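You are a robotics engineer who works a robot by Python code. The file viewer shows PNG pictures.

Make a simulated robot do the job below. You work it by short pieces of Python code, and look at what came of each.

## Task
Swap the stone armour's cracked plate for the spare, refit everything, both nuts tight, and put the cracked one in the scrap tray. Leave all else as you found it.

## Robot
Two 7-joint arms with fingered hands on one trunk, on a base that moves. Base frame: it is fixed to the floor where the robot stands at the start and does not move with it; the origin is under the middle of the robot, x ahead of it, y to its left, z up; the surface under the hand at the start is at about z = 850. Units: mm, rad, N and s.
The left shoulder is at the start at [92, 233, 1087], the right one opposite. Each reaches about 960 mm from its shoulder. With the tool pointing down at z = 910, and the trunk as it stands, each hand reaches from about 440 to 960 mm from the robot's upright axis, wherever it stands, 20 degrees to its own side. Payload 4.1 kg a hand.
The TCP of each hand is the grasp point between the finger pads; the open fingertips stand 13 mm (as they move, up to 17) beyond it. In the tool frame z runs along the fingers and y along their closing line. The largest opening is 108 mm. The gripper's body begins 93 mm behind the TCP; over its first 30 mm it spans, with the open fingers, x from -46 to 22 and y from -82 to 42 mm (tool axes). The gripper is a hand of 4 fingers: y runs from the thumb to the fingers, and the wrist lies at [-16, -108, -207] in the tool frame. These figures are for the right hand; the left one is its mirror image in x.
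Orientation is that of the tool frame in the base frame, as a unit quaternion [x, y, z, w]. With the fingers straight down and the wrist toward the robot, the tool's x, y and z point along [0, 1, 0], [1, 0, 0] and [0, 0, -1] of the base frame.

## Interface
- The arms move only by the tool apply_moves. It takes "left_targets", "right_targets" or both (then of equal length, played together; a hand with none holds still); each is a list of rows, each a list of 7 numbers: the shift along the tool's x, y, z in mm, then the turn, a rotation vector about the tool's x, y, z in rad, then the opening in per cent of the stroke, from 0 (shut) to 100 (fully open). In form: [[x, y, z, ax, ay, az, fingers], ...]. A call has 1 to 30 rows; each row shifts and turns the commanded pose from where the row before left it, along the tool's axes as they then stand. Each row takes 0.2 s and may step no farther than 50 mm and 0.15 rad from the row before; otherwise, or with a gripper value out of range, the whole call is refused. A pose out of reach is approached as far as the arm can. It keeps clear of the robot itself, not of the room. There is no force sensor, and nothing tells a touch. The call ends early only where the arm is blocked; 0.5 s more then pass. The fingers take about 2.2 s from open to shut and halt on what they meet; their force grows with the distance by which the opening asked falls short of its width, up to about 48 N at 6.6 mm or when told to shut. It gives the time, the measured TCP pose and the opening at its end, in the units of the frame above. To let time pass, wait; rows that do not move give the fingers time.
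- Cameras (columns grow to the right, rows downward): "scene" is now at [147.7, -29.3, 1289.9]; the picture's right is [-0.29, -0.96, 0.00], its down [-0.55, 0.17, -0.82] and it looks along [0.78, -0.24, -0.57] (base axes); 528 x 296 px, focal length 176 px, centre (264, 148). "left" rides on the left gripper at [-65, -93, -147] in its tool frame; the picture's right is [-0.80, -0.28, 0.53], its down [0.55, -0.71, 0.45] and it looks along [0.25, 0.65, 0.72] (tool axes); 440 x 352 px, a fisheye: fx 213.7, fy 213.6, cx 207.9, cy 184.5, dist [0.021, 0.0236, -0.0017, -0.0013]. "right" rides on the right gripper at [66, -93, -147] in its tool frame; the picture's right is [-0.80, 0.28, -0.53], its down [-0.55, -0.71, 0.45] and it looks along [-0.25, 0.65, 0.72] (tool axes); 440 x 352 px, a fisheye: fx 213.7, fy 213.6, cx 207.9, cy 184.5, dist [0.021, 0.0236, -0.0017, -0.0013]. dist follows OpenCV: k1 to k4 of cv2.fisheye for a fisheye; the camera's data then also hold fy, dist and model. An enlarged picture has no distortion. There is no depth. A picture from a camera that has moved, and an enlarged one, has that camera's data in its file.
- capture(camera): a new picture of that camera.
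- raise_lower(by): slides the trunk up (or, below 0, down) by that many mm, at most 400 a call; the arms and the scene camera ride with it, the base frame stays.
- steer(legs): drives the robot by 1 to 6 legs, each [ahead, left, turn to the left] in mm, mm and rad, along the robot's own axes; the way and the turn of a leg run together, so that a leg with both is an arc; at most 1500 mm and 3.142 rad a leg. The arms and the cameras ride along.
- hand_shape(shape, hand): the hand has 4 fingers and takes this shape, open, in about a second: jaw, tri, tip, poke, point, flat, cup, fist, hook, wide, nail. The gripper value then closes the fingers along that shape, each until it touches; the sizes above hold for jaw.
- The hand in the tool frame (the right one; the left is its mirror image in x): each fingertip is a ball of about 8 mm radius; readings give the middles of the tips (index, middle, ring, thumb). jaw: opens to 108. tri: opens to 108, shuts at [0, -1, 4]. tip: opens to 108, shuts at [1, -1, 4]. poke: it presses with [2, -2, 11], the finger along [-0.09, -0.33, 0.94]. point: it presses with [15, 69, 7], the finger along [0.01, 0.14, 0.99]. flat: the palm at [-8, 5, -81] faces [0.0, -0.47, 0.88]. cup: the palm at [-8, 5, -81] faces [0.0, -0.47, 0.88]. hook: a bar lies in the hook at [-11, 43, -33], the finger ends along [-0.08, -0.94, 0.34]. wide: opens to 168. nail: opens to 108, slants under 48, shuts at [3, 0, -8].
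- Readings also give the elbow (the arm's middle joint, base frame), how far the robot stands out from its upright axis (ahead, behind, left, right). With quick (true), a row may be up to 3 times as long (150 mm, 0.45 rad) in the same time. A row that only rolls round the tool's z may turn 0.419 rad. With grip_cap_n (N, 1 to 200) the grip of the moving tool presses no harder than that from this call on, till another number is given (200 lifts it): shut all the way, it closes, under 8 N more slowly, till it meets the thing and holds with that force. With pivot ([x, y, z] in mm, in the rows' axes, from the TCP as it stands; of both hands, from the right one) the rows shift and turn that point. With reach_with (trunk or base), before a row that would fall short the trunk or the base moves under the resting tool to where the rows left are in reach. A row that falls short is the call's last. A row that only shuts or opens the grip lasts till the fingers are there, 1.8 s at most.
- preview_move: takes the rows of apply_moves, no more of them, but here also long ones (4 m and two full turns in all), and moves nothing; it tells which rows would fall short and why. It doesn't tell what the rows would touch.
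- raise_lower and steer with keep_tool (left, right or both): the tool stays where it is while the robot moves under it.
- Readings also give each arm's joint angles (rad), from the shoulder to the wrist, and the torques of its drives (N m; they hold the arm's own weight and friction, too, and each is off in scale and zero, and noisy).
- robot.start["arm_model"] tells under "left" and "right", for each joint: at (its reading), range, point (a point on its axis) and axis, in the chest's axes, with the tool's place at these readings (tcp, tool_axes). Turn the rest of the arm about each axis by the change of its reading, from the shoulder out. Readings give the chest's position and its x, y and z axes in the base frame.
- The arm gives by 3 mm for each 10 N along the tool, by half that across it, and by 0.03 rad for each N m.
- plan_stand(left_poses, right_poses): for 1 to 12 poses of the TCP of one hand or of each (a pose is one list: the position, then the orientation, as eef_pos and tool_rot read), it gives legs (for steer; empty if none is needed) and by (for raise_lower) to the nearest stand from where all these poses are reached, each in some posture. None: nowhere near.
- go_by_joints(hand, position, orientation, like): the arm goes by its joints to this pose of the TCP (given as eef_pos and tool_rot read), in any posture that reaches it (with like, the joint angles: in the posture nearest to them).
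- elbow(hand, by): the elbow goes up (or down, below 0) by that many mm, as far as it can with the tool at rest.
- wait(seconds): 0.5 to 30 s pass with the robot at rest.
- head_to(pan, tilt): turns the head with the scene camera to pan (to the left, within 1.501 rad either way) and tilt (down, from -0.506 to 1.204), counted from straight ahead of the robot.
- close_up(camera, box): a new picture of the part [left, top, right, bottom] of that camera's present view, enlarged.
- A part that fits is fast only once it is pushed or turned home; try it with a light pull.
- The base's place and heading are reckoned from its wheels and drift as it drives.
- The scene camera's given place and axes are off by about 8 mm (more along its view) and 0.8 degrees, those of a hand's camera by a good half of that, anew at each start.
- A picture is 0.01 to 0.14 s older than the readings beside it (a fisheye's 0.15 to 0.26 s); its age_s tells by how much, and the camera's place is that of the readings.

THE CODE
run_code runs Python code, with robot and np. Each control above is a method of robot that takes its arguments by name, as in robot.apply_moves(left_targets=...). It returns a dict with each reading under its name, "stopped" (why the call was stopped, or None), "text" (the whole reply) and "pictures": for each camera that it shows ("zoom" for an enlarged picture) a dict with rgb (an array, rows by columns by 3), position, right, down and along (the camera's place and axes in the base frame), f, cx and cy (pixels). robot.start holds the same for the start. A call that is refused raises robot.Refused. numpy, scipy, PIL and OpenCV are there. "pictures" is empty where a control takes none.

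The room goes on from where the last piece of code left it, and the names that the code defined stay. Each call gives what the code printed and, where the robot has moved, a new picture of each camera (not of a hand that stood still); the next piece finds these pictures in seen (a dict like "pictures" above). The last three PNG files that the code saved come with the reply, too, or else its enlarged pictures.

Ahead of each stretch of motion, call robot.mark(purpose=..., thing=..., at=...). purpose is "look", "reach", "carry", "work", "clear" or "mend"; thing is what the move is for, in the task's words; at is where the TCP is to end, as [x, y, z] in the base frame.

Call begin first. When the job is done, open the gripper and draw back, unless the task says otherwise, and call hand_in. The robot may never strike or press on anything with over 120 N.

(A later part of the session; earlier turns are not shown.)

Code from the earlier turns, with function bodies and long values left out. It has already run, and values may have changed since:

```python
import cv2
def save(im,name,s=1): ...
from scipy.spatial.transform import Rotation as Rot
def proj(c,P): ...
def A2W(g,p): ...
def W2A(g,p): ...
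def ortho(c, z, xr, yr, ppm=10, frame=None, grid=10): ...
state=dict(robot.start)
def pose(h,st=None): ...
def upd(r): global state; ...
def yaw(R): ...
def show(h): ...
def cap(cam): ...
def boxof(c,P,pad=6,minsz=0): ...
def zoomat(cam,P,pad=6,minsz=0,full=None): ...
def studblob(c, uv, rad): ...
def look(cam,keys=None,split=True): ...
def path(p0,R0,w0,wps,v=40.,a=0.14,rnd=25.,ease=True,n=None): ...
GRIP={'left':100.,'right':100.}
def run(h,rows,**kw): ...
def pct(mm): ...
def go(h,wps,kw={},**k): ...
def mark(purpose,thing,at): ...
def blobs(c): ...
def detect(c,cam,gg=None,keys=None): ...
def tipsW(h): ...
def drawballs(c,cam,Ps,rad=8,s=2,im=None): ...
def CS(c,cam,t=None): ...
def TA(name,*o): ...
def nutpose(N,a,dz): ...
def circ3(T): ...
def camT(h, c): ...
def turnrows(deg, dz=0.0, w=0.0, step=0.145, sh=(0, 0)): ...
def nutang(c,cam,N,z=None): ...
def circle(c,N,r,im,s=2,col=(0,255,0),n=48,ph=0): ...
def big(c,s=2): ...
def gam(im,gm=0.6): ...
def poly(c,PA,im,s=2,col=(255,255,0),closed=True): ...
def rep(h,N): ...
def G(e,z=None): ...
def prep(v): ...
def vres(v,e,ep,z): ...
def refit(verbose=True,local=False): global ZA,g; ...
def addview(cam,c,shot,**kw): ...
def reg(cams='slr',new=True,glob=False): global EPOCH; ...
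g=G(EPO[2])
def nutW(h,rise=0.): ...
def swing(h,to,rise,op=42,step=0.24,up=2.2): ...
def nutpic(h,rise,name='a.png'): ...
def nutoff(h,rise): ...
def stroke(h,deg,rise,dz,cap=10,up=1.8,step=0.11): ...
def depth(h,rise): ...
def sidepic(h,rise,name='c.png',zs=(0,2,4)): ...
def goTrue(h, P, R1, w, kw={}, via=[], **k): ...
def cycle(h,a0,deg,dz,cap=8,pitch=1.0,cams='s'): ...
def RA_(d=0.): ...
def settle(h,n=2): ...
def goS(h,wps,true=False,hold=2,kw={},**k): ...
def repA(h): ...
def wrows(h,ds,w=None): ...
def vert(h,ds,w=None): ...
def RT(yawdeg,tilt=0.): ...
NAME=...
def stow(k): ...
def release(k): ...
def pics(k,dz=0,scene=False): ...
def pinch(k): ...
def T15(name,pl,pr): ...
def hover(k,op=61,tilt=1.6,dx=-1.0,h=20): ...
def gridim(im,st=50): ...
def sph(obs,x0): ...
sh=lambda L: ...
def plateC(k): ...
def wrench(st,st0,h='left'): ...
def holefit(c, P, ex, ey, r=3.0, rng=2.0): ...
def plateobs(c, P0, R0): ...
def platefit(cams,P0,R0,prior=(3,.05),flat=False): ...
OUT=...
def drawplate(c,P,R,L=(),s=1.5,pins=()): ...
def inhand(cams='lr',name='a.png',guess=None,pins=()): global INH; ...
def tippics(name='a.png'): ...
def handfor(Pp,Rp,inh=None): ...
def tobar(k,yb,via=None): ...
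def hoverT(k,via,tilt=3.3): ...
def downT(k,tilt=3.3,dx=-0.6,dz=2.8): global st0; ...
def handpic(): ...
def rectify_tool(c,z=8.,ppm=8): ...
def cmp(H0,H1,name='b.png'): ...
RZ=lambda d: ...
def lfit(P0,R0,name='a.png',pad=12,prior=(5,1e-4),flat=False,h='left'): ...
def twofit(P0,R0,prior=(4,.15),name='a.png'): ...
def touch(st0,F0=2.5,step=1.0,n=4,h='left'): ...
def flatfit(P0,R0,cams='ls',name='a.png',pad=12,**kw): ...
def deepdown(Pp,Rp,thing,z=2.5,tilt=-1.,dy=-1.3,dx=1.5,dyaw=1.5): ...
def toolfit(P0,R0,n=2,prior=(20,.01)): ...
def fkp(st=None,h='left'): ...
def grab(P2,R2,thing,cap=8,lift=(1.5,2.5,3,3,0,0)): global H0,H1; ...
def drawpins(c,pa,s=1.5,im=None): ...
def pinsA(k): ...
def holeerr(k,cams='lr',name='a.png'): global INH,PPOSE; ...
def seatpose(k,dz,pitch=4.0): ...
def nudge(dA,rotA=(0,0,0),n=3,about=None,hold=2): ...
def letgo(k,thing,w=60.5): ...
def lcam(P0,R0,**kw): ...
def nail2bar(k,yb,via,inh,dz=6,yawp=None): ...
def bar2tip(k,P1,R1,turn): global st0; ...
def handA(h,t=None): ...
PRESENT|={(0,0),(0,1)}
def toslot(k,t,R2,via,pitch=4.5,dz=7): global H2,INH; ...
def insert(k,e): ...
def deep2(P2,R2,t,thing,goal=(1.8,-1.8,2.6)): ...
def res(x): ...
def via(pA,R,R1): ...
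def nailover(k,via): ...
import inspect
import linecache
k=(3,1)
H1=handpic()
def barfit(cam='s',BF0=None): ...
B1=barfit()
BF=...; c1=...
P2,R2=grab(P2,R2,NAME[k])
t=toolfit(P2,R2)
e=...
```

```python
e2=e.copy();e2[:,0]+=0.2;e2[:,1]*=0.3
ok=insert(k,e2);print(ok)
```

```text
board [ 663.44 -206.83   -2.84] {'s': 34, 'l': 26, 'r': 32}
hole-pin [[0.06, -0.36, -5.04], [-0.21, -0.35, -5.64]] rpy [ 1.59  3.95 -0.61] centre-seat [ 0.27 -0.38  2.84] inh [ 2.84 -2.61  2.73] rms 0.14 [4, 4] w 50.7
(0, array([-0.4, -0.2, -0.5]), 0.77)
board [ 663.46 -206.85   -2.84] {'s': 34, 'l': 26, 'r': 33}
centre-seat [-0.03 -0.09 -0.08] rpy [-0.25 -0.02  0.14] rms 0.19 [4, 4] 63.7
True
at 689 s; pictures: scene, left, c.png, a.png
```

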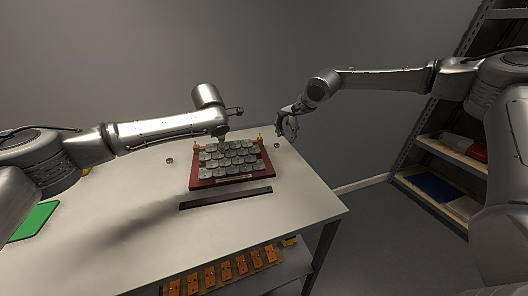

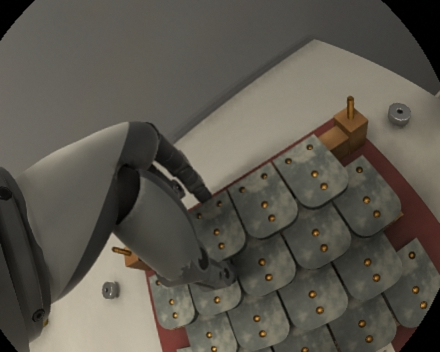

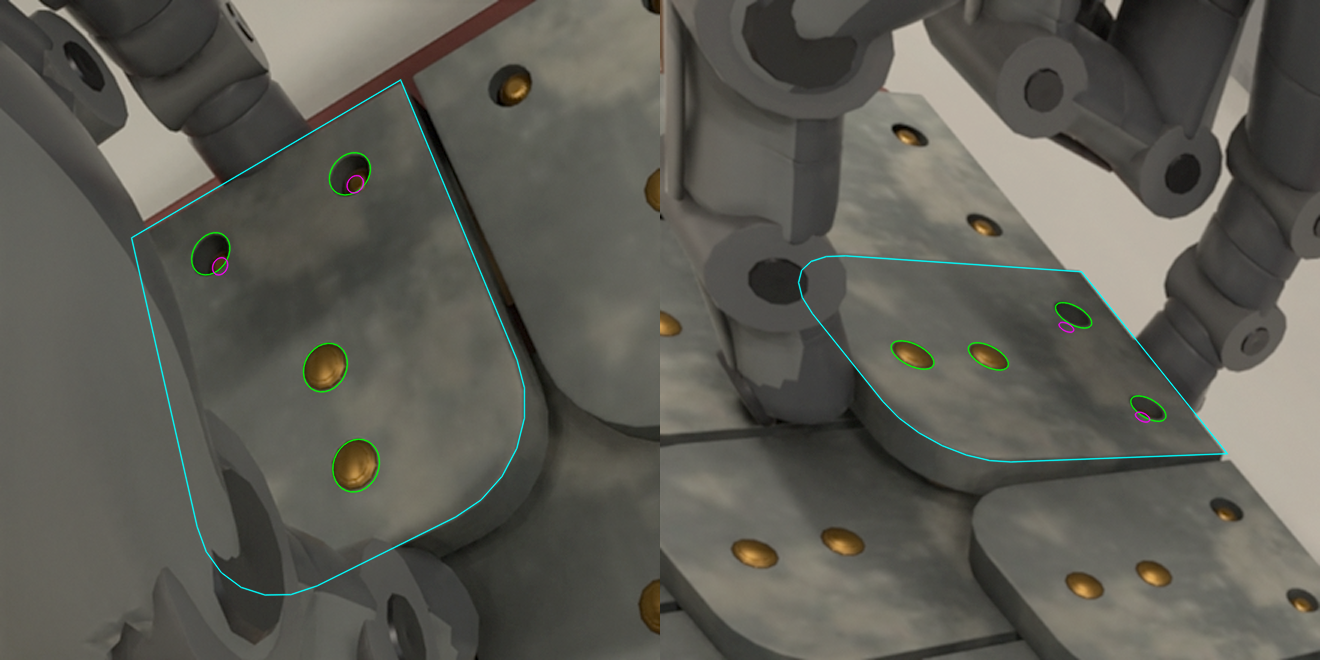

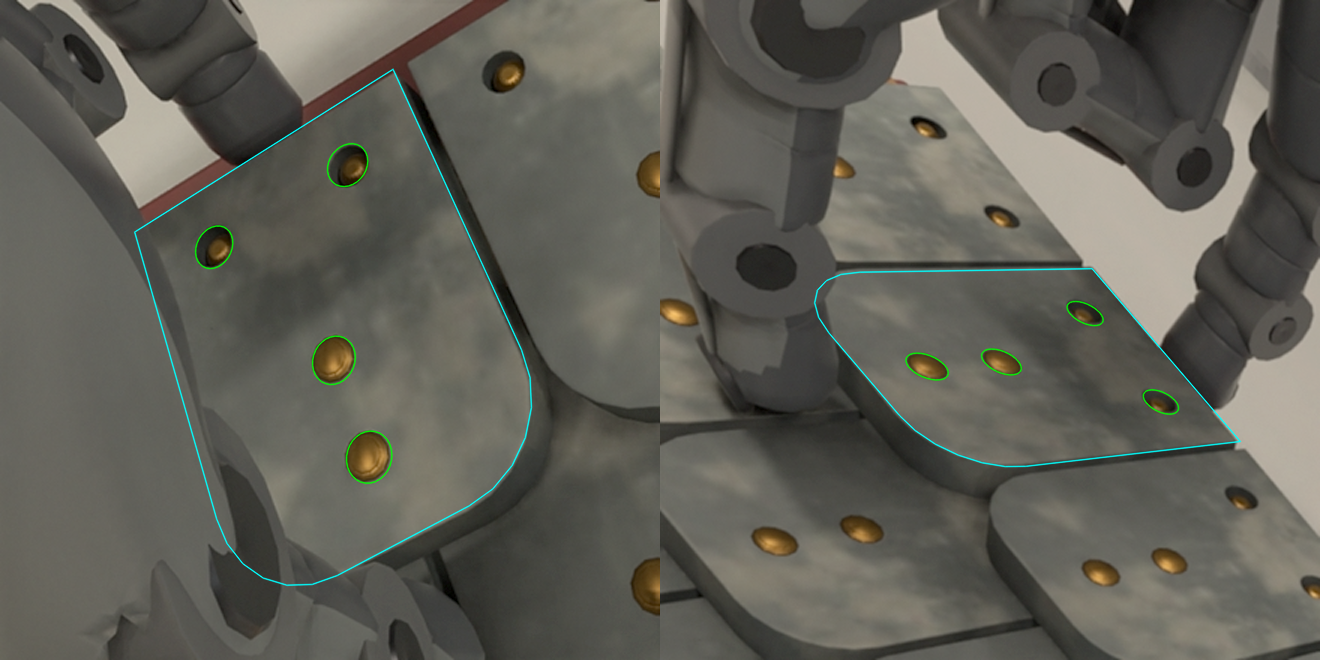

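```python
PRESENT.add((3,1))
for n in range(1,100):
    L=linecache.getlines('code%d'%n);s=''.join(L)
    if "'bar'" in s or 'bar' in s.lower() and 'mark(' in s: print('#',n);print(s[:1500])
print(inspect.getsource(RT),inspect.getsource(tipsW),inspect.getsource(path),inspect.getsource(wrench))
B1=barfit();print(B1,np.degrees(B1[3]))
```

```text
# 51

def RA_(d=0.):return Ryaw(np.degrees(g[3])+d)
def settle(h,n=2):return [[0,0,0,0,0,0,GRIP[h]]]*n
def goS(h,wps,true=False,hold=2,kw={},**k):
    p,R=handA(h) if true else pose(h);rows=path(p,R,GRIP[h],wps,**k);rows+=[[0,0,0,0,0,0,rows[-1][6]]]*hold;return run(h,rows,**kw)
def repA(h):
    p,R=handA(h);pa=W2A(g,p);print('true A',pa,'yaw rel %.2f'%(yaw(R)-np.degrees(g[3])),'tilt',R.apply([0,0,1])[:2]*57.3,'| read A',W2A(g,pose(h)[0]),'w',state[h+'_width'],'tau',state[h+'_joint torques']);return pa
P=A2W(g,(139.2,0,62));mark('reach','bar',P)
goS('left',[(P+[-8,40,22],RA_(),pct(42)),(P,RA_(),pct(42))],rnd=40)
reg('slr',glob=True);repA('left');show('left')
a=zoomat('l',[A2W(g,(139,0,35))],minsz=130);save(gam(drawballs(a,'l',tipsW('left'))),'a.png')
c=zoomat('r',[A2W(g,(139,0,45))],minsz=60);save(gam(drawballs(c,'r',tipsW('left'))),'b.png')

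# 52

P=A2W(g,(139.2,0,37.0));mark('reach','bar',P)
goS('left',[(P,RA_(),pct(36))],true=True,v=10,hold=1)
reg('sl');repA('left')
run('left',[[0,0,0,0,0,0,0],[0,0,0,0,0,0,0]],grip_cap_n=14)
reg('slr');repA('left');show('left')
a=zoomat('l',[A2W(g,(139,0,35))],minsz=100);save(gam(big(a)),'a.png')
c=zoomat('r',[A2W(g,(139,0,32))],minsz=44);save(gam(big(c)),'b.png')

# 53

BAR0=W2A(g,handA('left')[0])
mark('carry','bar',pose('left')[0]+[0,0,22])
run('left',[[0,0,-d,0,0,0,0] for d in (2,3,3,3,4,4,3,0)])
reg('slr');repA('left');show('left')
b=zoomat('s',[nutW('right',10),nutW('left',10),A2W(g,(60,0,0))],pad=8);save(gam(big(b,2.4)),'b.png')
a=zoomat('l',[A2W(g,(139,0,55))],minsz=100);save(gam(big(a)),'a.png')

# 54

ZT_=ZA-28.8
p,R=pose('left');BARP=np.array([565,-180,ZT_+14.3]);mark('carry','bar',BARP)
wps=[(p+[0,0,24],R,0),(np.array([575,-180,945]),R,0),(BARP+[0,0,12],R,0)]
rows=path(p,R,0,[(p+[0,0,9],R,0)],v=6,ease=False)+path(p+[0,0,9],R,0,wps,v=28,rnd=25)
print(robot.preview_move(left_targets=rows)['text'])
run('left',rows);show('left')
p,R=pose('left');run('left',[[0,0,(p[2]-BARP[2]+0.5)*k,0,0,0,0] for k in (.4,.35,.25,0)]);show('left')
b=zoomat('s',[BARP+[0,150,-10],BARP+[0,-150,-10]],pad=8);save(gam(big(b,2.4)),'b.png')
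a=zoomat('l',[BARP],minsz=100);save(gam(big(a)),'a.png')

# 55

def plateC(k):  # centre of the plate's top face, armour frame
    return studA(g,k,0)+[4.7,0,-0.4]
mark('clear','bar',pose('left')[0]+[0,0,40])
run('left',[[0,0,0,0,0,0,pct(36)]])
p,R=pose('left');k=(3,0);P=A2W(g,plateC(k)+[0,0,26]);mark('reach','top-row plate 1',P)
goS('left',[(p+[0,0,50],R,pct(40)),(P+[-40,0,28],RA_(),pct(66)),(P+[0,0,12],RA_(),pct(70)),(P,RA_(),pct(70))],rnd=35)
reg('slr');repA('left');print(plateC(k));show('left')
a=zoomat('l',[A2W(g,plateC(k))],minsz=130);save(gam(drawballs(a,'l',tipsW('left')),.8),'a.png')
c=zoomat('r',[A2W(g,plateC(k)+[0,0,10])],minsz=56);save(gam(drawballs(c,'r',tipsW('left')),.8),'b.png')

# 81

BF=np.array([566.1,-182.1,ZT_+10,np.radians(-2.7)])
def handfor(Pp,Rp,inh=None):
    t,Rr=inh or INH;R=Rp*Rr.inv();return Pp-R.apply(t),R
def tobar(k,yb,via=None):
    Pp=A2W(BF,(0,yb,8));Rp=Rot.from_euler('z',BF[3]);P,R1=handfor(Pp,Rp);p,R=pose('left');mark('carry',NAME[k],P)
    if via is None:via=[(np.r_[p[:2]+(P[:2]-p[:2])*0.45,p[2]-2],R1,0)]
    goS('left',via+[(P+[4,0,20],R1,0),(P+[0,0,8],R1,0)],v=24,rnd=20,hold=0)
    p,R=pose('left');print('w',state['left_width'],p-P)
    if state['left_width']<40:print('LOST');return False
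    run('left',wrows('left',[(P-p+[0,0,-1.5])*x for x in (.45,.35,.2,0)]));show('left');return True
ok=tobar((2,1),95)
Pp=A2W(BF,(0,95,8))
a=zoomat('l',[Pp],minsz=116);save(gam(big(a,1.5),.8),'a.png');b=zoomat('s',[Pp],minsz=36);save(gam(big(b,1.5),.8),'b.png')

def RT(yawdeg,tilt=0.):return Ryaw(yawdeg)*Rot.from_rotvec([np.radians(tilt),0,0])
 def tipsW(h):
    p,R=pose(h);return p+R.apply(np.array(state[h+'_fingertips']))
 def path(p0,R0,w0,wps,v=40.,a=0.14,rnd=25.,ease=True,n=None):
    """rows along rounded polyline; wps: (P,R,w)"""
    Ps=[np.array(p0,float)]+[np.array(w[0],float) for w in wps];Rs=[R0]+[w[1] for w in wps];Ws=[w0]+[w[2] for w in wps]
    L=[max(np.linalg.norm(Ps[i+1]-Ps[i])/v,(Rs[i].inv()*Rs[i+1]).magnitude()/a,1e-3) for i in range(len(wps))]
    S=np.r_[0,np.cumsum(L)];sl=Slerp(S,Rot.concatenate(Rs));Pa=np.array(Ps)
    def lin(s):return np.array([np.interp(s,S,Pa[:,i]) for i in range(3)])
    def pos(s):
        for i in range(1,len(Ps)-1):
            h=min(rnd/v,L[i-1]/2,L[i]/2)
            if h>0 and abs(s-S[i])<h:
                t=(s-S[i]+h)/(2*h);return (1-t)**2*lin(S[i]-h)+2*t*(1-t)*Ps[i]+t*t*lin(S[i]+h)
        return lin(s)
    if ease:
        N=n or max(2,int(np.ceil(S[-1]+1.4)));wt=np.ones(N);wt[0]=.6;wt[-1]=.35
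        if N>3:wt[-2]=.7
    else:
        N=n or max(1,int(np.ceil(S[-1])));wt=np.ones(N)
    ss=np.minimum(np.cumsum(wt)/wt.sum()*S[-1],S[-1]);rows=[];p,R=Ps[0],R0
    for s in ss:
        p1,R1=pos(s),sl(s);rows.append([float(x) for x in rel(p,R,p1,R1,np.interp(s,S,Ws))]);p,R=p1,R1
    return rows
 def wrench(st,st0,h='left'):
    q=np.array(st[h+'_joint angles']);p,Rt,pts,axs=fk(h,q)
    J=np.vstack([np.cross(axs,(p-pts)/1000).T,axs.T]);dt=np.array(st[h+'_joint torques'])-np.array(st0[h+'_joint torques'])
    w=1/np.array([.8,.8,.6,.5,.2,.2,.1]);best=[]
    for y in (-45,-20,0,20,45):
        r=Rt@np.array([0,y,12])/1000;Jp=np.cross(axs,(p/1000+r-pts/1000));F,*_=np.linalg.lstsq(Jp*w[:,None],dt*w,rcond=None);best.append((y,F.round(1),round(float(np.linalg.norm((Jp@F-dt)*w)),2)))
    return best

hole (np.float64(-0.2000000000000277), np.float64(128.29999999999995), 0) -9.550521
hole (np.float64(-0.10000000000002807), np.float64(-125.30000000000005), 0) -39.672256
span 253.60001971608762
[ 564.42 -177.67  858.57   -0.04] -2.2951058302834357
at 689 s; pictures: 2501_zoom.png, 2503_zoom.png
```

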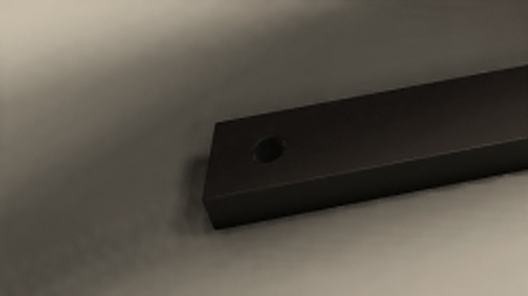

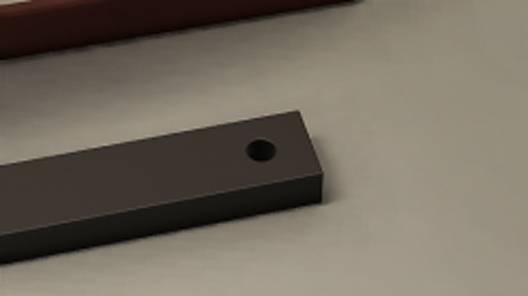

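```python
BF=B1;p,R=pose('left');Rb=RT(np.degrees(BF[3]),0);Pb=A2W(BF,(0,0,0))-Rb.apply([0,-1.0,0]);mark('reach','bar',Pb+[0,0,3])
goS('left',[(p+[-1,0,26],R,pct(64)),(A2W(g,(85,18,66)),Rb,pct(68))],v=16,rnd=10,hold=0)
upd(robot.hand_shape(shape='tri',hand='left'));GRIP['left']=100
goS('left',[(A2W(g,(-40,22,58)),Rb,pct(55)),(Pb+[2,0,40],Rb,pct(40)),(Pb+[0,0,18],Rb,pct(36))],v=26,rnd=22,hold=3)
reg('slr');repA('left');print(state['left_fingertips'],state['left_width'])
Bl=barfit('l');print(Bl,np.degrees(Bl[3]));p,R=handA('left');print('bar in tool',R.inv().apply(Bl[:3]-p),'yaw diff',np.degrees(Bl[3])-yaw(R))
a=zoomat('l',[Pb],minsz=130);save(gam(drawballs(a,'l',tipsW('left')),.7),'a.png')
c1=zoomat('r',[Pb+[0,0,8]],minsz=50);save(gam(drawballs(c1,'r',tipsW('left')),.7),'b.png')
```

```text
board [ 663.52 -207.55   -2.9 ] {'s': 12, 'l': 28, 'r': 36}
true A [-101.21   27.19    3.55] yaw rel 0.74 tilt [-0.31  0.36] | read A [-100.81   26.99    3.23] w 34.2 tau [21.55, 5.53, 9.71, 0.33, -1.79, -0.12, 0.05]
[[-8.8, 26.6, 3.3], [8.8, 25.5, 3.9], [27.0, -6.9, -58.4], [2.1, -27.1, 4.8]] 34.2
hole (np.float64(-0.10000000000002807), np.float64(126.19999999999996), 0) -34.963474
hole (np.float64(0.09999999999997122), np.float64(-127.30000000000004), 0) -29.631702
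span 253.50007889545122
[ 564.39 -178.22  858.57   -0.04] -2.249902068843444
bar in tool [-3.05  0.82 22.33] yaw diff -0.08762087578368716
Traceback (most recent call last):
  File "code199", line 8, in <module>
    c1=zoomat('r',[Pb+[0,0,8]],minsz=50);save(gam(drawballs(c1,'r',tipsW('left')),.7),'b.png')
  File "code12", line 13, in zoomat
    return zoom(CN[cam],boxof(C(full,cam),P,pad,minsz))
  File "code2", line 8, in zoom
    return robot.close_up(camera=cam,box=box)['pictures']['zoom']
           ~~~~~~~~~~~~~~^^^^^^^^^^^^^^^^^^^^
Refused: -26 is not a number from 0 to 440
at 695 s; pictures: scene, left, a.png
```

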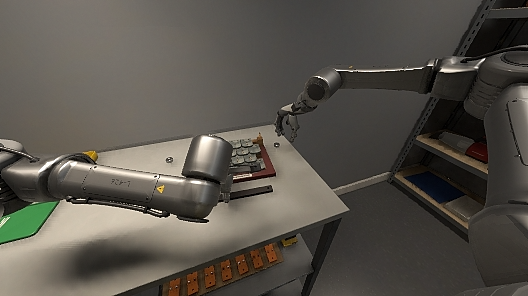

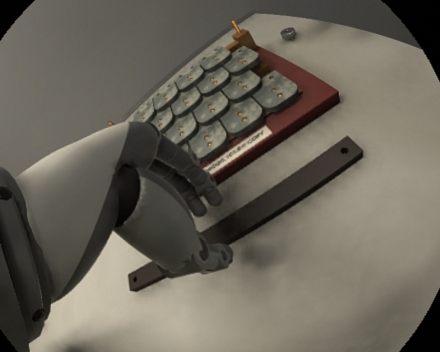

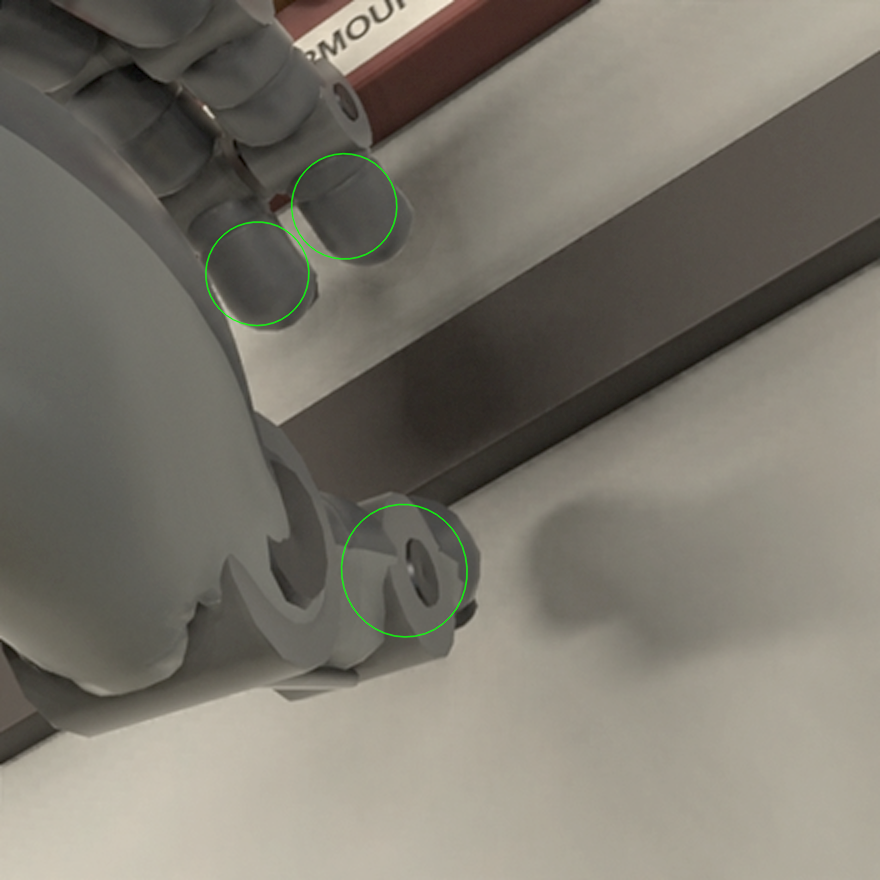

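```python
st0=state;w=GRIP['left'];f0=fkp();mark('reach','bar',Pb+[0,0,4])
run('left',[[-1.4,0.6,3,0,0,0,w],[-1.3,0.4,5,0,0,0,w],[-0.4,0,4.5,0,0,0,w],[0,0,2.5,0,0,0,w],[0,0,1.3,0,0,0,w],[0,0,0,0,0,0,w],[0,0,0,0,0,0,w]])
touch(st0,F0=2.0,step=1.0);print(fkp()-f0,wrench(state,st0))
reg('slr');Bl=barfit('l');p,R=handA('left');print('bar in tool',R.inv().apply(Bl[:3]-p),'yaw diff',np.degrees(Bl[3])-yaw(R),state['left_fingertips'])
a=zoomat('l',[Pb],minsz=110);save(gam(big(a),.7),'a.png')
```

```text
touch z [ 565.1 -178.2  863.5] F [-0.4  0.9 -3.7]
[  1.04  -2.94 -16.53] [(-45, array([-0.5,  0.7, -4.4]), 0.97), (-20, array([-0.5,  0.8, -4. ]), 0.96), (0, array([-0.4,  0.9, -3.7]), 1.01), (20, array([-0.4,  1. , -3.4]), 1.09), (45, array([-0.4,  1. , -3.1]), 1.23)]
board [ 663.61 -207.39   -2.86] {'s': 18, 'l': 28, 'r': 36}
hole (np.float64(-0.2000000000000277), np.float64(126.19999999999996), 0) -36.355362
hole (np.float64(0.09999999999997122), np.float64(-127.20000000000005), 0) -31.422018
span 253.40017758478388
bar in tool [-0.33  0.3   5.84] yaw diff -0.06430925319025826 [[-8.3, 25.1, 4.2], [8.8, 25.5, 3.9], [27.0, -6.9, -58.4], [2.3, -25.8, 3.0]]
at 697 s; pictures: scene, left, a.png
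```

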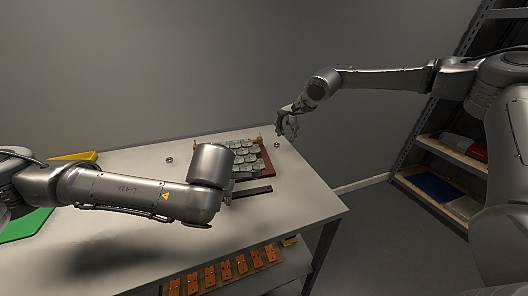

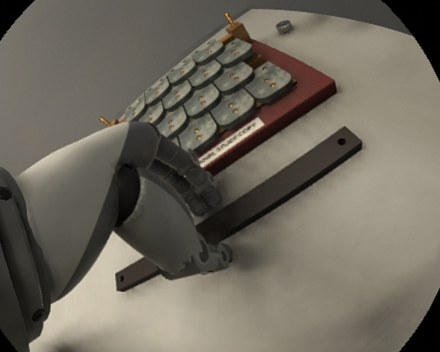

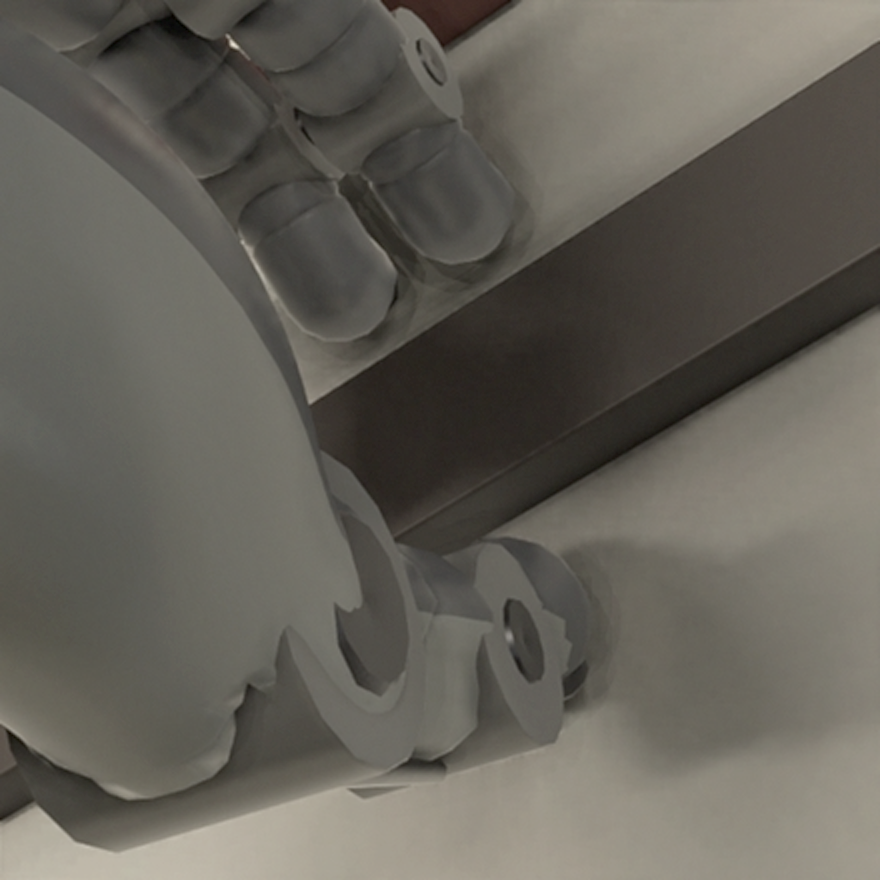

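```python
run('left',[[0,0,0,0,0,0,0]],grip_cap_n=8);upd(robot.wait(seconds=2.0));print(state['left_width'],state['left_fingertips'],wrench(state,st0)[2])
F0=cap('l');H0=handpic();f0=fkp();mark('carry','bar',pose('left')[0]+[0,0,10])
run('left',vert('left',(0.7,1.0,1.4,1.8,2.0,2.0,1.3,0,0)));H1=handpic();F1=cap('l');cmp(H0,H1);print(fkp()-f0,state['left_width'],state['left_fingertips'],wrench(state,st0)[2])
a=gam(big(F0,2.5),.7);b=gam(big(F1,2.5),.7);o=a.copy();o[...,0]=a.mean(2);o[...,1]=o[...,2]=b.mean(2);save(o,'a.png')
c1=zoomat('s',[A2W(BF,(0,-127,5))],minsz=30);save(gam(big(c1,2),.7),'c.png')
```

```text
14.5 [[-10.4, 13.3, 4.8], [8.7, 14.6, 3.6], [27.6, -5.6, -71.4], [0.7, -19.6, 3.2]] (0, array([-3.3,  0.1, -6.7]), 0.22)
[-1.63  0.35  6.95] 14.5 [[-10.4, 13.3, 4.8], [8.7, 14.6, 3.6], [27.6, -5.6, -71.4], [1.3, -19.7, 2.4]] (0, array([-0.3, -0.2,  0.9]), 0.82)
at 703 s; pictures: scene, left, b.png, a.png, c.png
```

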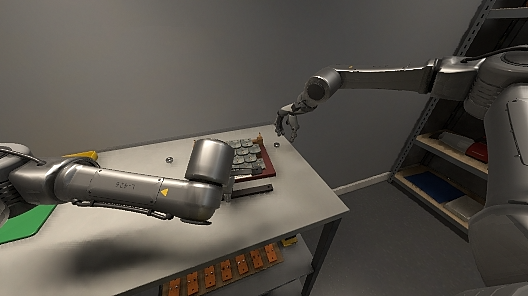

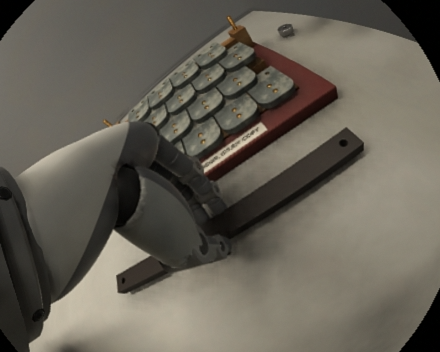

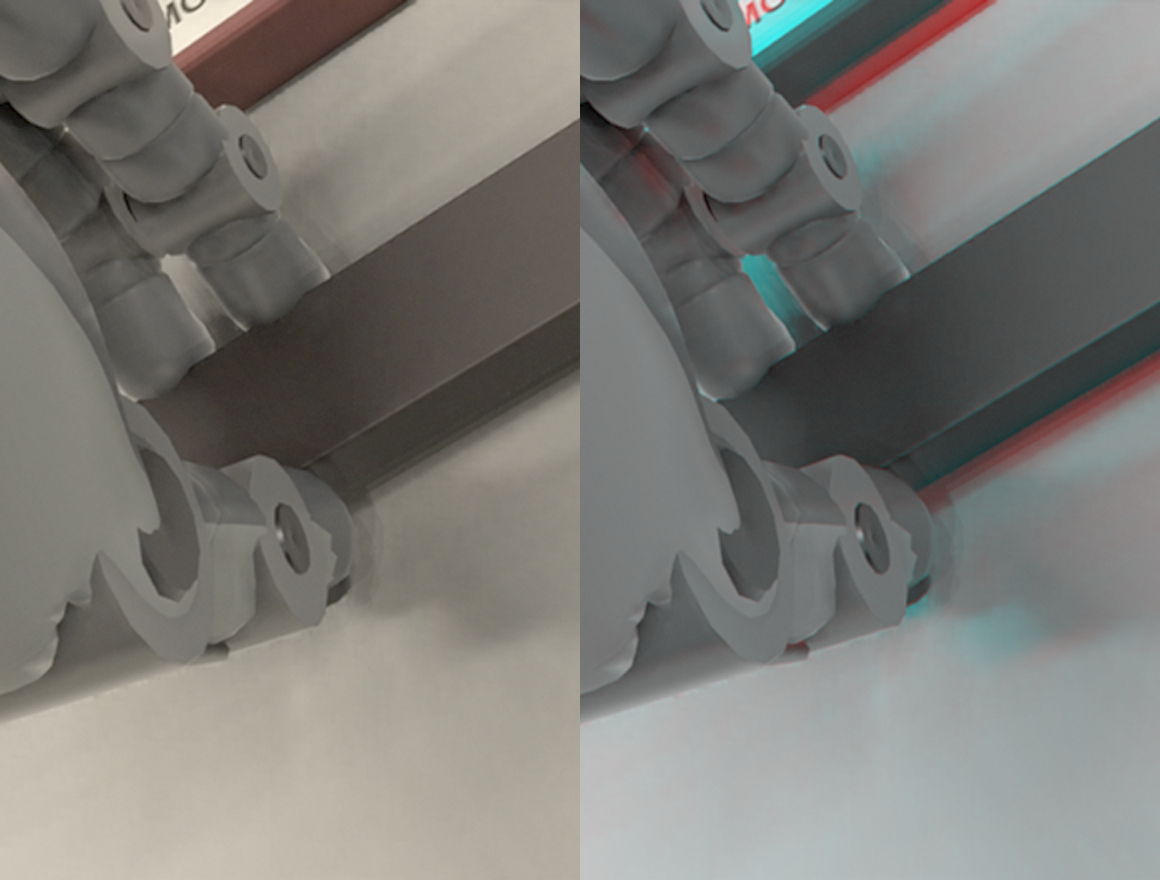

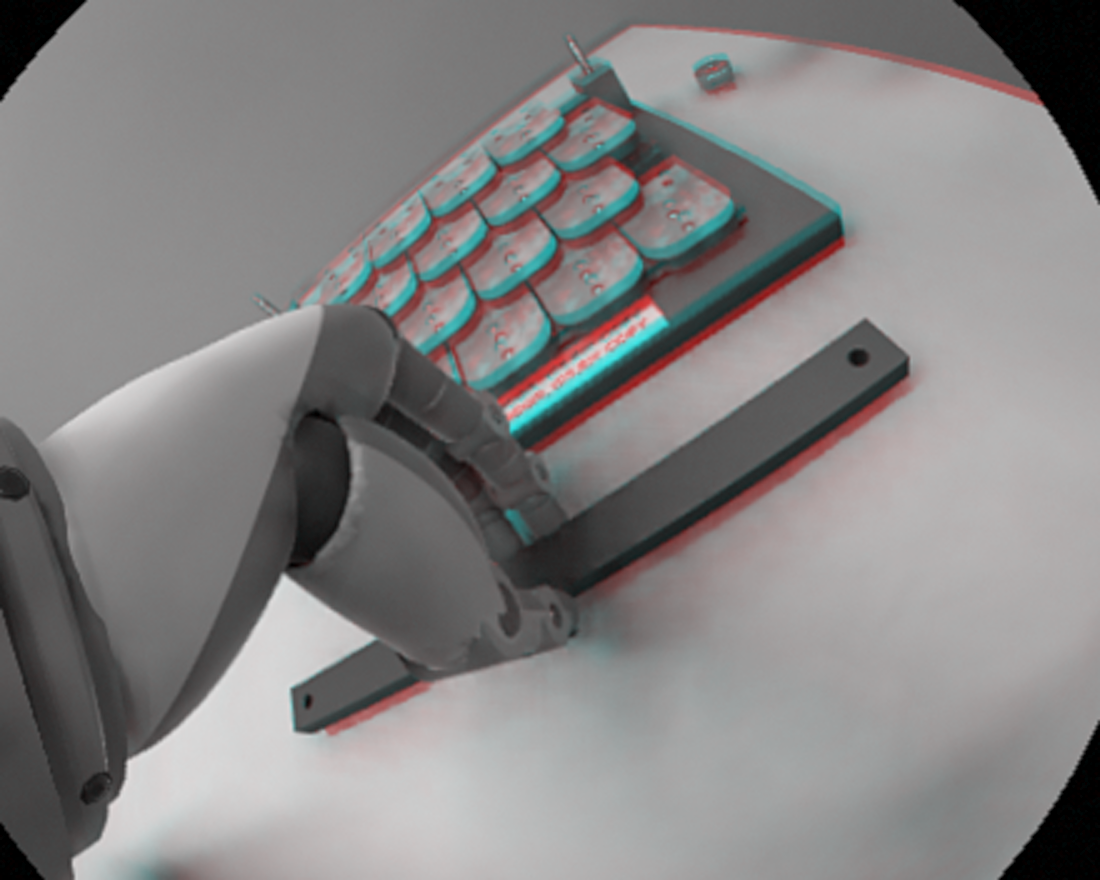

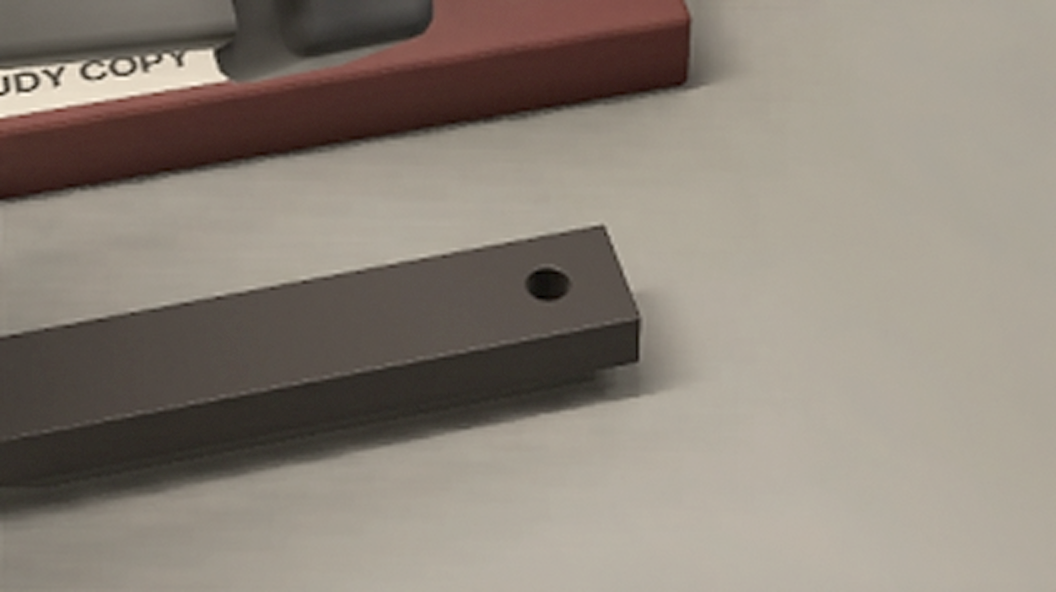

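```python
BT=np.array([-0.3,-2.6,5.6]);Ra=RA_(0.05);p,R=handA('left');P=A2W(g,(139.2,0,48+10+6))-Ra.apply(BT);mark('carry','bar',A2W(g,(139.2,0,35))-Ra.apply(BT))
goS('left',[(A2W(g,(-96,24,24)),R,0),(A2W(g,(0,12,50)),Ra,0),(A2W(g,(85,2,73)),Ra,0),(P+[-12,0,6],Ra,0),(P,Ra,0)],true=True,v=16,rnd=18,hold=3)
H2=handpic();cmp(H1,H2,'c.png');reg('slr');repA('left');print(state['left_width'])
def endpics(z=55,sz={'l':44,'s':14,'r':40}):
    out={}
    for cam in 'lsr':
        for sd,yy in (('L',127),('R',-127)):
            try:out[cam+sd]=CS(zoomat(cam,A2W(g,[(139.2,yy+16,z+12),(139.2,yy-16,z-22),(125,yy,z),(153,yy,z)]),pad=1),cam)
            except Exception as ex:print(cam,sd,ex)
    return out
E=endpics()
def tile(E,keys,f=lambda k,c:gam(c['rgb'],.7),hh=440):
    ims=[f(k_,E[k_]) for k_ in keys if k_ in E];return np.hstack([cv2.resize(i,None,fx=hh/i.shape[0],fy=hh/i.shape[0],interpolation=cv2.INTER_CUBIC) for i in ims])
save(tile(E,['lL','sL','rL']),'a.png');save(tile(E,['lR','sR','rR']),'b.png')
```

```text
board [ 663.44 -207.5    -2.89] {'s': 36, 'l': 27, 'r': 36}
true A [142.74   0.43  69.13] yaw rel -0.27 tilt [0.52 0.21] | read A [142.27  -0.74  68.43] w 15.3 tau [27.65, 8.15, 10.38, -0.42, -1.92, 0.38, 0.09]
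15.3
at 708 s; pictures: scene, left, c.png, a.png, b.png
```

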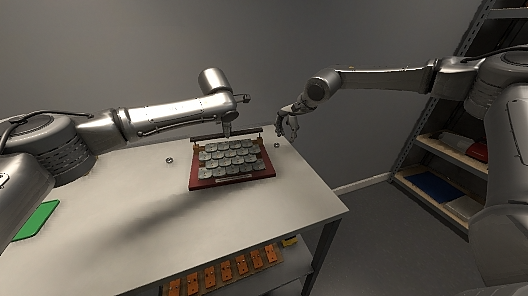

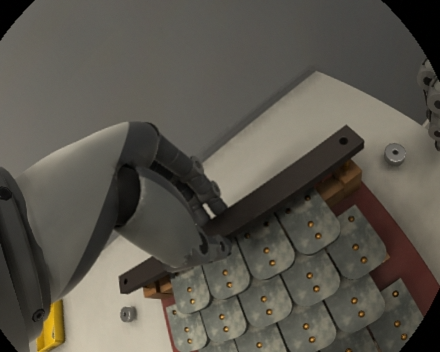

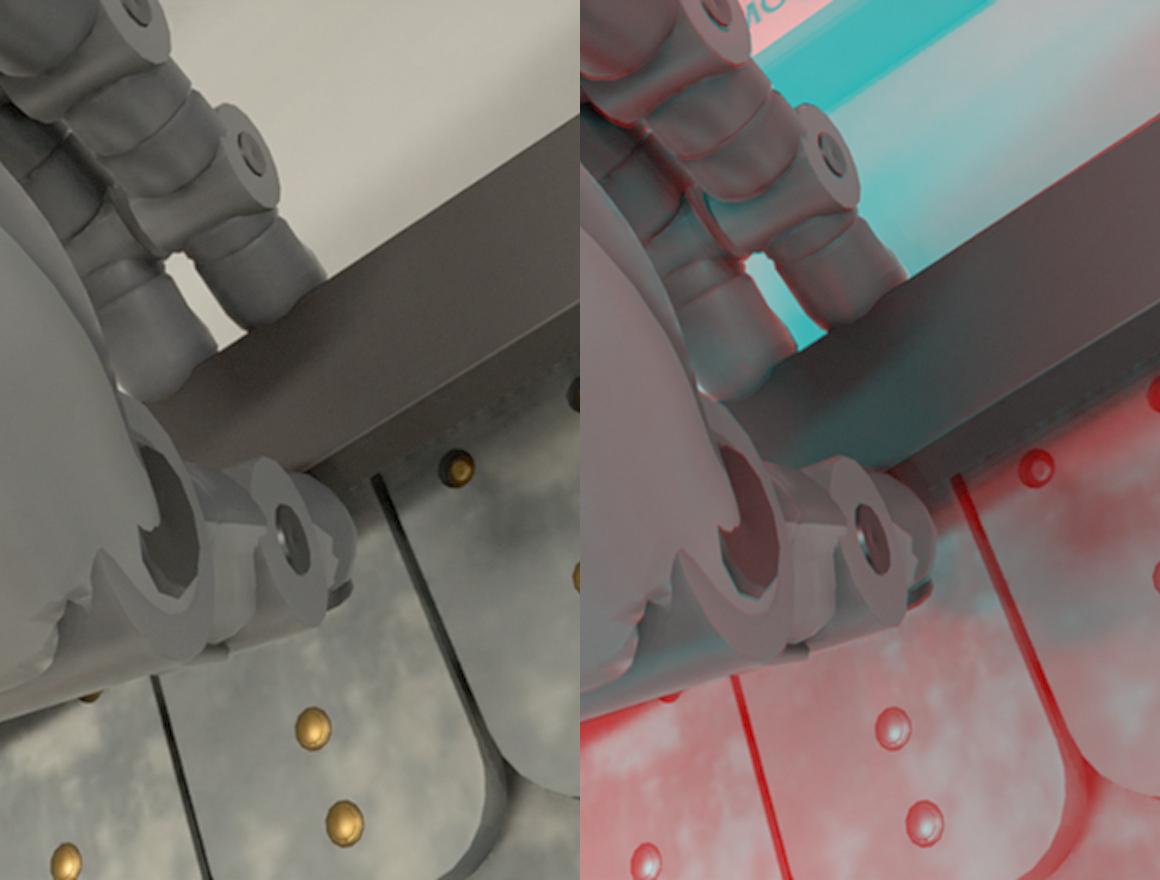

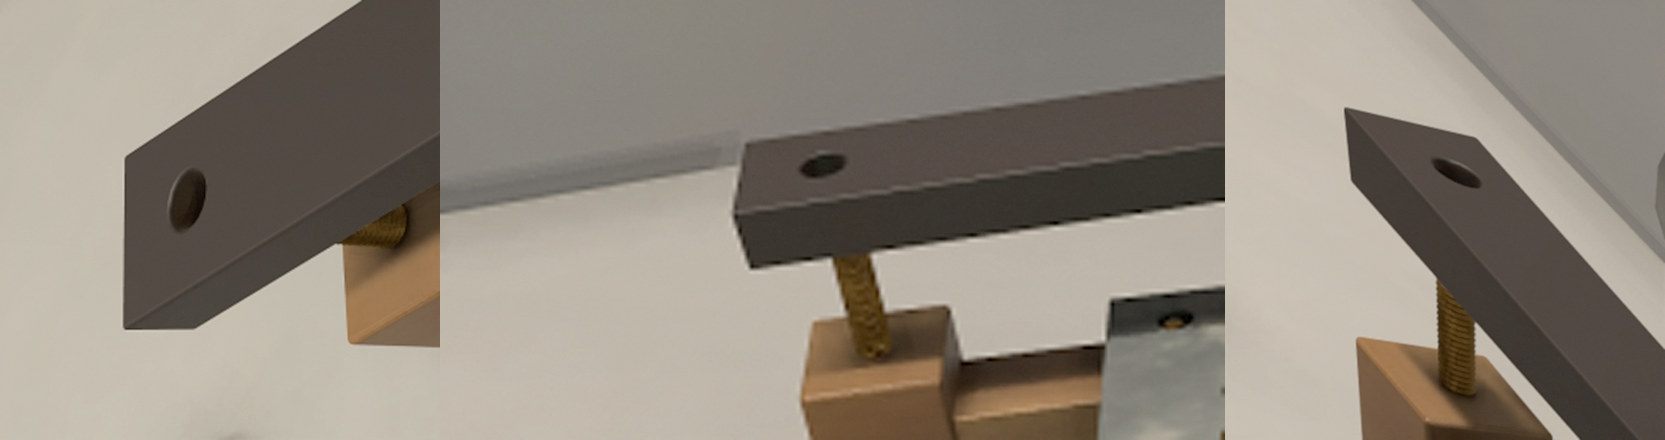

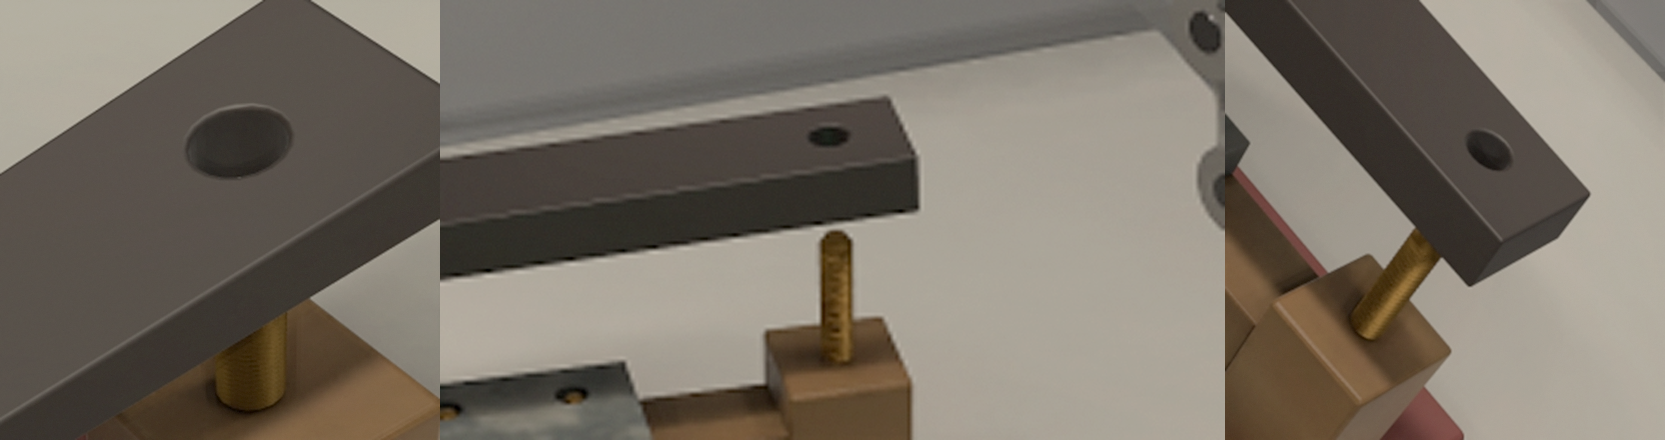

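```python
from scipy.optimize import minimize,least_squares
from scipy.ndimage import map_coordinates,gaussian_filter
TT=np.linspace(0,2*np.pi,48,endpoint=False);CIRC=np.stack([np.cos(TT),np.sin(TT),0*TT],1)
def samp(G,uv):return map_coordinates(G,[uv[...,1],uv[...,0]],order=1,mode='nearest')
def holeuv(c,Q,Rb,rng=9,r=3.65):
    G=gaussian_filter(np.log(c['rgb'].astype(float).mean(2)+8),0.8);u0=proj(c,Q)[0]
    uo=proj(c,Q+Rb.apply(CIRC*(r+.55)));ui=proj(c,Q+Rb.apply(CIRC*(r-.55)));s=np.ptp(uo,axis=0).max()/8.4
    d=np.arange(-rng*s,rng*s,max(1,s/5));DU,DV=np.meshgrid(d,d);D=np.stack([DU.ravel(),DV.ravel()],1)
    sc=lambda D:np.clip(samp(G,uo[None]+D[:,None])-samp(G,ui[None]+D[:,None]),-.3,.3).mean(1)
    b=D[sc(D).argmax()];o=minimize(lambda x:-sc(x[None])[0],b,method='Nelder-Mead',options={'xatol':.05,'initial_simplex':[b,b+[1,0],b+[0,1]]});return u0+o.x,-o.fun
def tri3(obs,Q0):
    def res(x):return np.concatenate([(proj(c,x)[0]-uv)*np.linalg.norm(np.array(c['position'])-Q0)/c['f']*w for c,uv,w in obs])
    s=least_squares(res,Q0);return s.x,np.abs(s.fun).max()
def studoff(c,yy,z0=28,z1=36):
    # sideways offset (mm) of the stud's silhouette from the model axis
    I=c['rgb'].astype(float);Gd=gaussian_filter(np.clip(((I[...,0]-I[...,2])/(I.sum(2)+10)),0,1),.7)
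    Q=A2W(g,(139.2,yy,(z0+z1)/2));v=Q-np.array(c['position']);n=np.cross([0,0,1],v);n/=np.linalg.norm(n)
    ss=np.arange(-6,6,.05);zs=np.linspace(z0,z1,14)-(z0+z1)/2
    pr=samp(Gd,proj(c,(Q[None,None]+ss[:,None,None]*n+zs[None,:,None]*np.array([0,0,1.])).reshape(-1,3))).reshape(len(ss),-1).mean(1)
    gr=np.gradient(pr);a=ss[:120][gr[:120].argmax()];b=ss[120:][gr[120:].argmin()];return n,(a+b)/2,b-a
def studfit(E,sd):
    yy=127 if sd=='L' else -127;A_=[];b_=[]
    for cam in 'lsr':
        if cam+sd in E:
            n,o,wd=studoff(E[cam+sd],yy);nA=Rot.from_euler('z',-g[3]).apply(n);print('  stud',sd,cam,nA[:2],'off %.2f w %.2f'%(o,wd))
            if 5<wd<6.8:A_.append(nA[:2]);b_.append(o)
    x=np.linalg.lstsq(np.array(A_),np.array(b_),rcond=None)[0];return np.array([139.2+x[0],yy+x[1]])
def barholes(E,zs=(63,63),rng=9,draw=True):
    out={};Rb=Rot.from_euler('z',g[3]);UV={}
    for sd,yy,z in (('L',127,zs[0]),('R',-127,zs[1])):
        Q=A2W(g,(139.2,yy,z));obs=[]
        for cam in 'lsr':
            if cam+sd in E:uv,sc=holeuv(E[cam+sd],Q,Rb,rng);UV[cam+sd]=uv;obs.append((E[cam+sd],uv,.6 if cam=='s' else 1))
        X,r=tri3(obs,Q);out[sd]=W2A(g,X);print(sd,out[sd].round(2),'res %.2f'%r)
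    def f(k_,c):
        im=gam(c['rgb'],.7).copy();pts=proj(c,A2W(g,out[k_[1]])+CIRC*3.65);cv2.polylines(im,[(pts*16).astype(np.int32)],True,(0,255,0),1,cv2.LINE_AA,4);cv2.circle(im,tuple((UV[k_]*16).astype(int).tolist()),24,(255,0,0),-1,cv2.LINE_AA,4);return im
    if draw:save(tile(E,['lL','sL','rL'],f),'a.png');save(tile(E,['lR','sR','rR'],f),'b.png')
    return out
HB=barholes(E,(62,66));print('span',np.linalg.norm(HB['L']-HB['R']))
ST={sd:studfit(E,sd) for sd in 'LR'};print(ST)
```

```text
L [140.38 127.87  58.95] res 0.12
R [ 138.52 -126.25   67.68] res 0.08
span 254.27564610695092
  stud L l [-0.9   0.43] off 1.37 w 3.15
  stud L s [-0.2   0.98] off -0.15 w 5.30
  stud L r [-0.86  0.5 ] off -0.10 w 5.40
  stud R l [0.6 0.8] off -0.60 w 5.90
  stud R s [0.21 0.98] off -0.30 w 5.20
  stud R r [-0.31  0.95] off -0.25 w 5.60
{'L': array([139.23, 126.85]), 'R': array([ 138.77, -127.34])}
at 708 s; pictures: a.png, b.png
```

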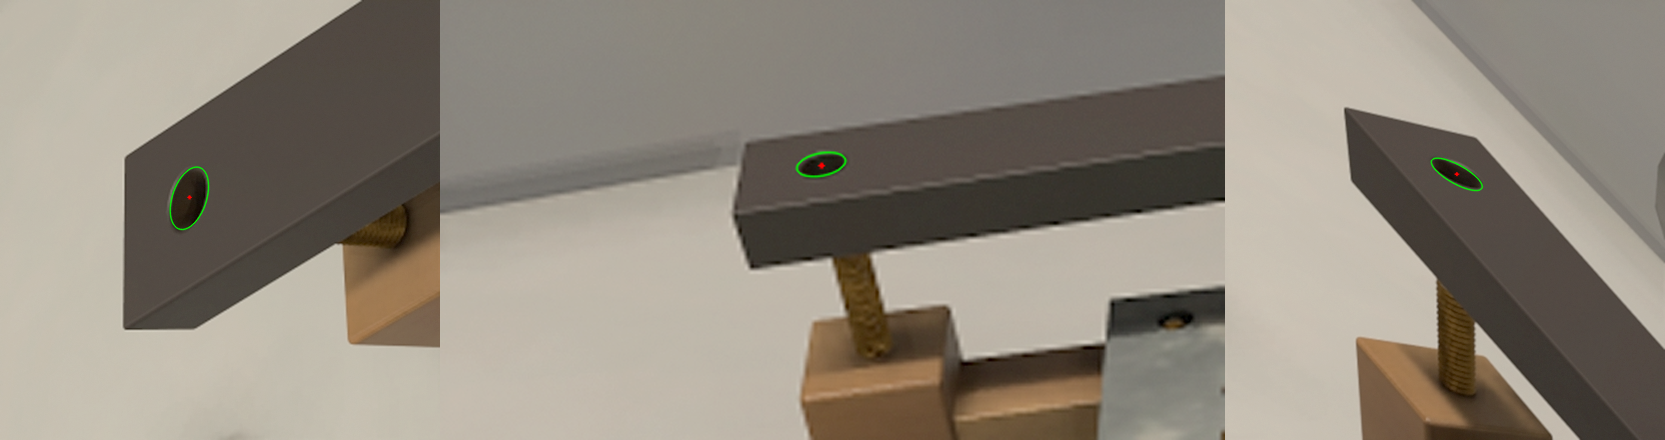

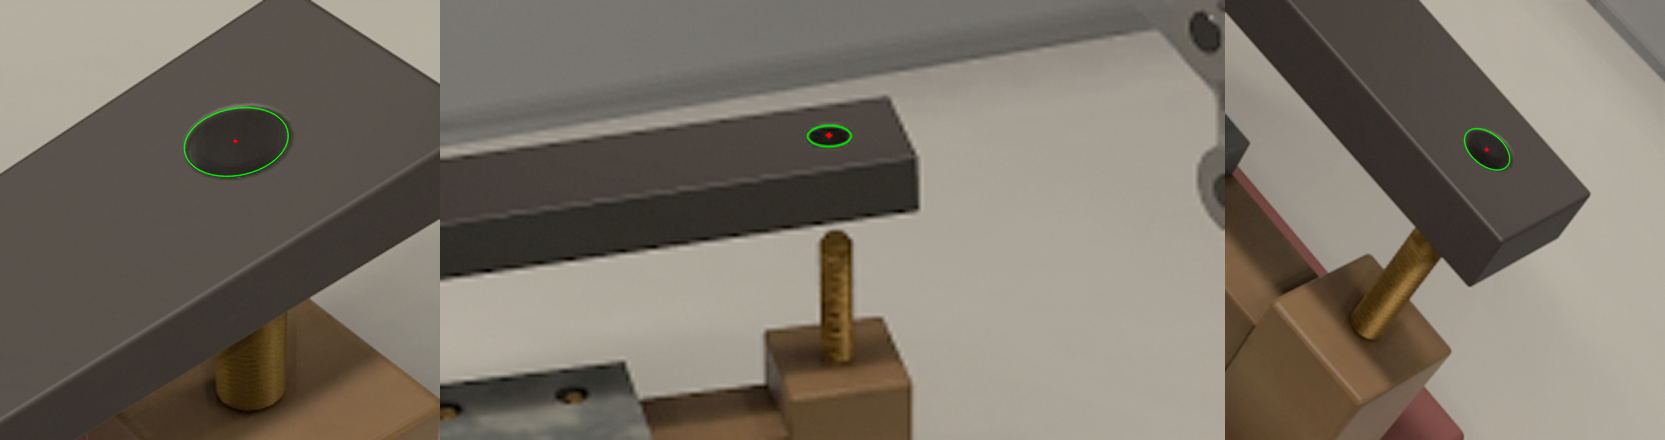

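```python
sS=440/296
def U(k_,u,v):
    s=sS if k_[0]=='s' else 440/E[k_]['rgb'].shape[0];return (E[k_],(np.array([u,v])+.5)/s-.5,1)
pts={'Lbt':[U('lL',125,158),U('sL',304,143),U('rL',251,137)],'Lft':[U('lL',124,328),U('sL',293,213),U('rL',119,108)],'Lfb':[U('lL',194,328),U('sL',311,268),U('rL',126,180)],
'Rbt':[U('sR',449,97),U('rR',364,194)],'Rft':[U('sR',477,156),U('rR',276,242)],'Rfb':[U('sR',479,210),U('rR',246,286)]}
for k_,o in pts.items():
    X,r=tri3(o,A2W(g,(139,140 if k_[0]=='L' else -140,60)));print(k_,W2A(g,X).round(2),round(r,2))
```

```text
Lbt [151.07 140.62  58.84] 0.49
Lft [129.43 140.24  58.46] 0.31
Lfb [129.6  139.89  48.16] 0.27
Rbt [ 149.52 -139.16   67.78] 0.04
Rft [ 128.06 -139.15   67.62] 0.12
Rfb [ 128.89 -139.57   56.94] 0.07
at 708 s; pictures: none, as the robot has not moved
```

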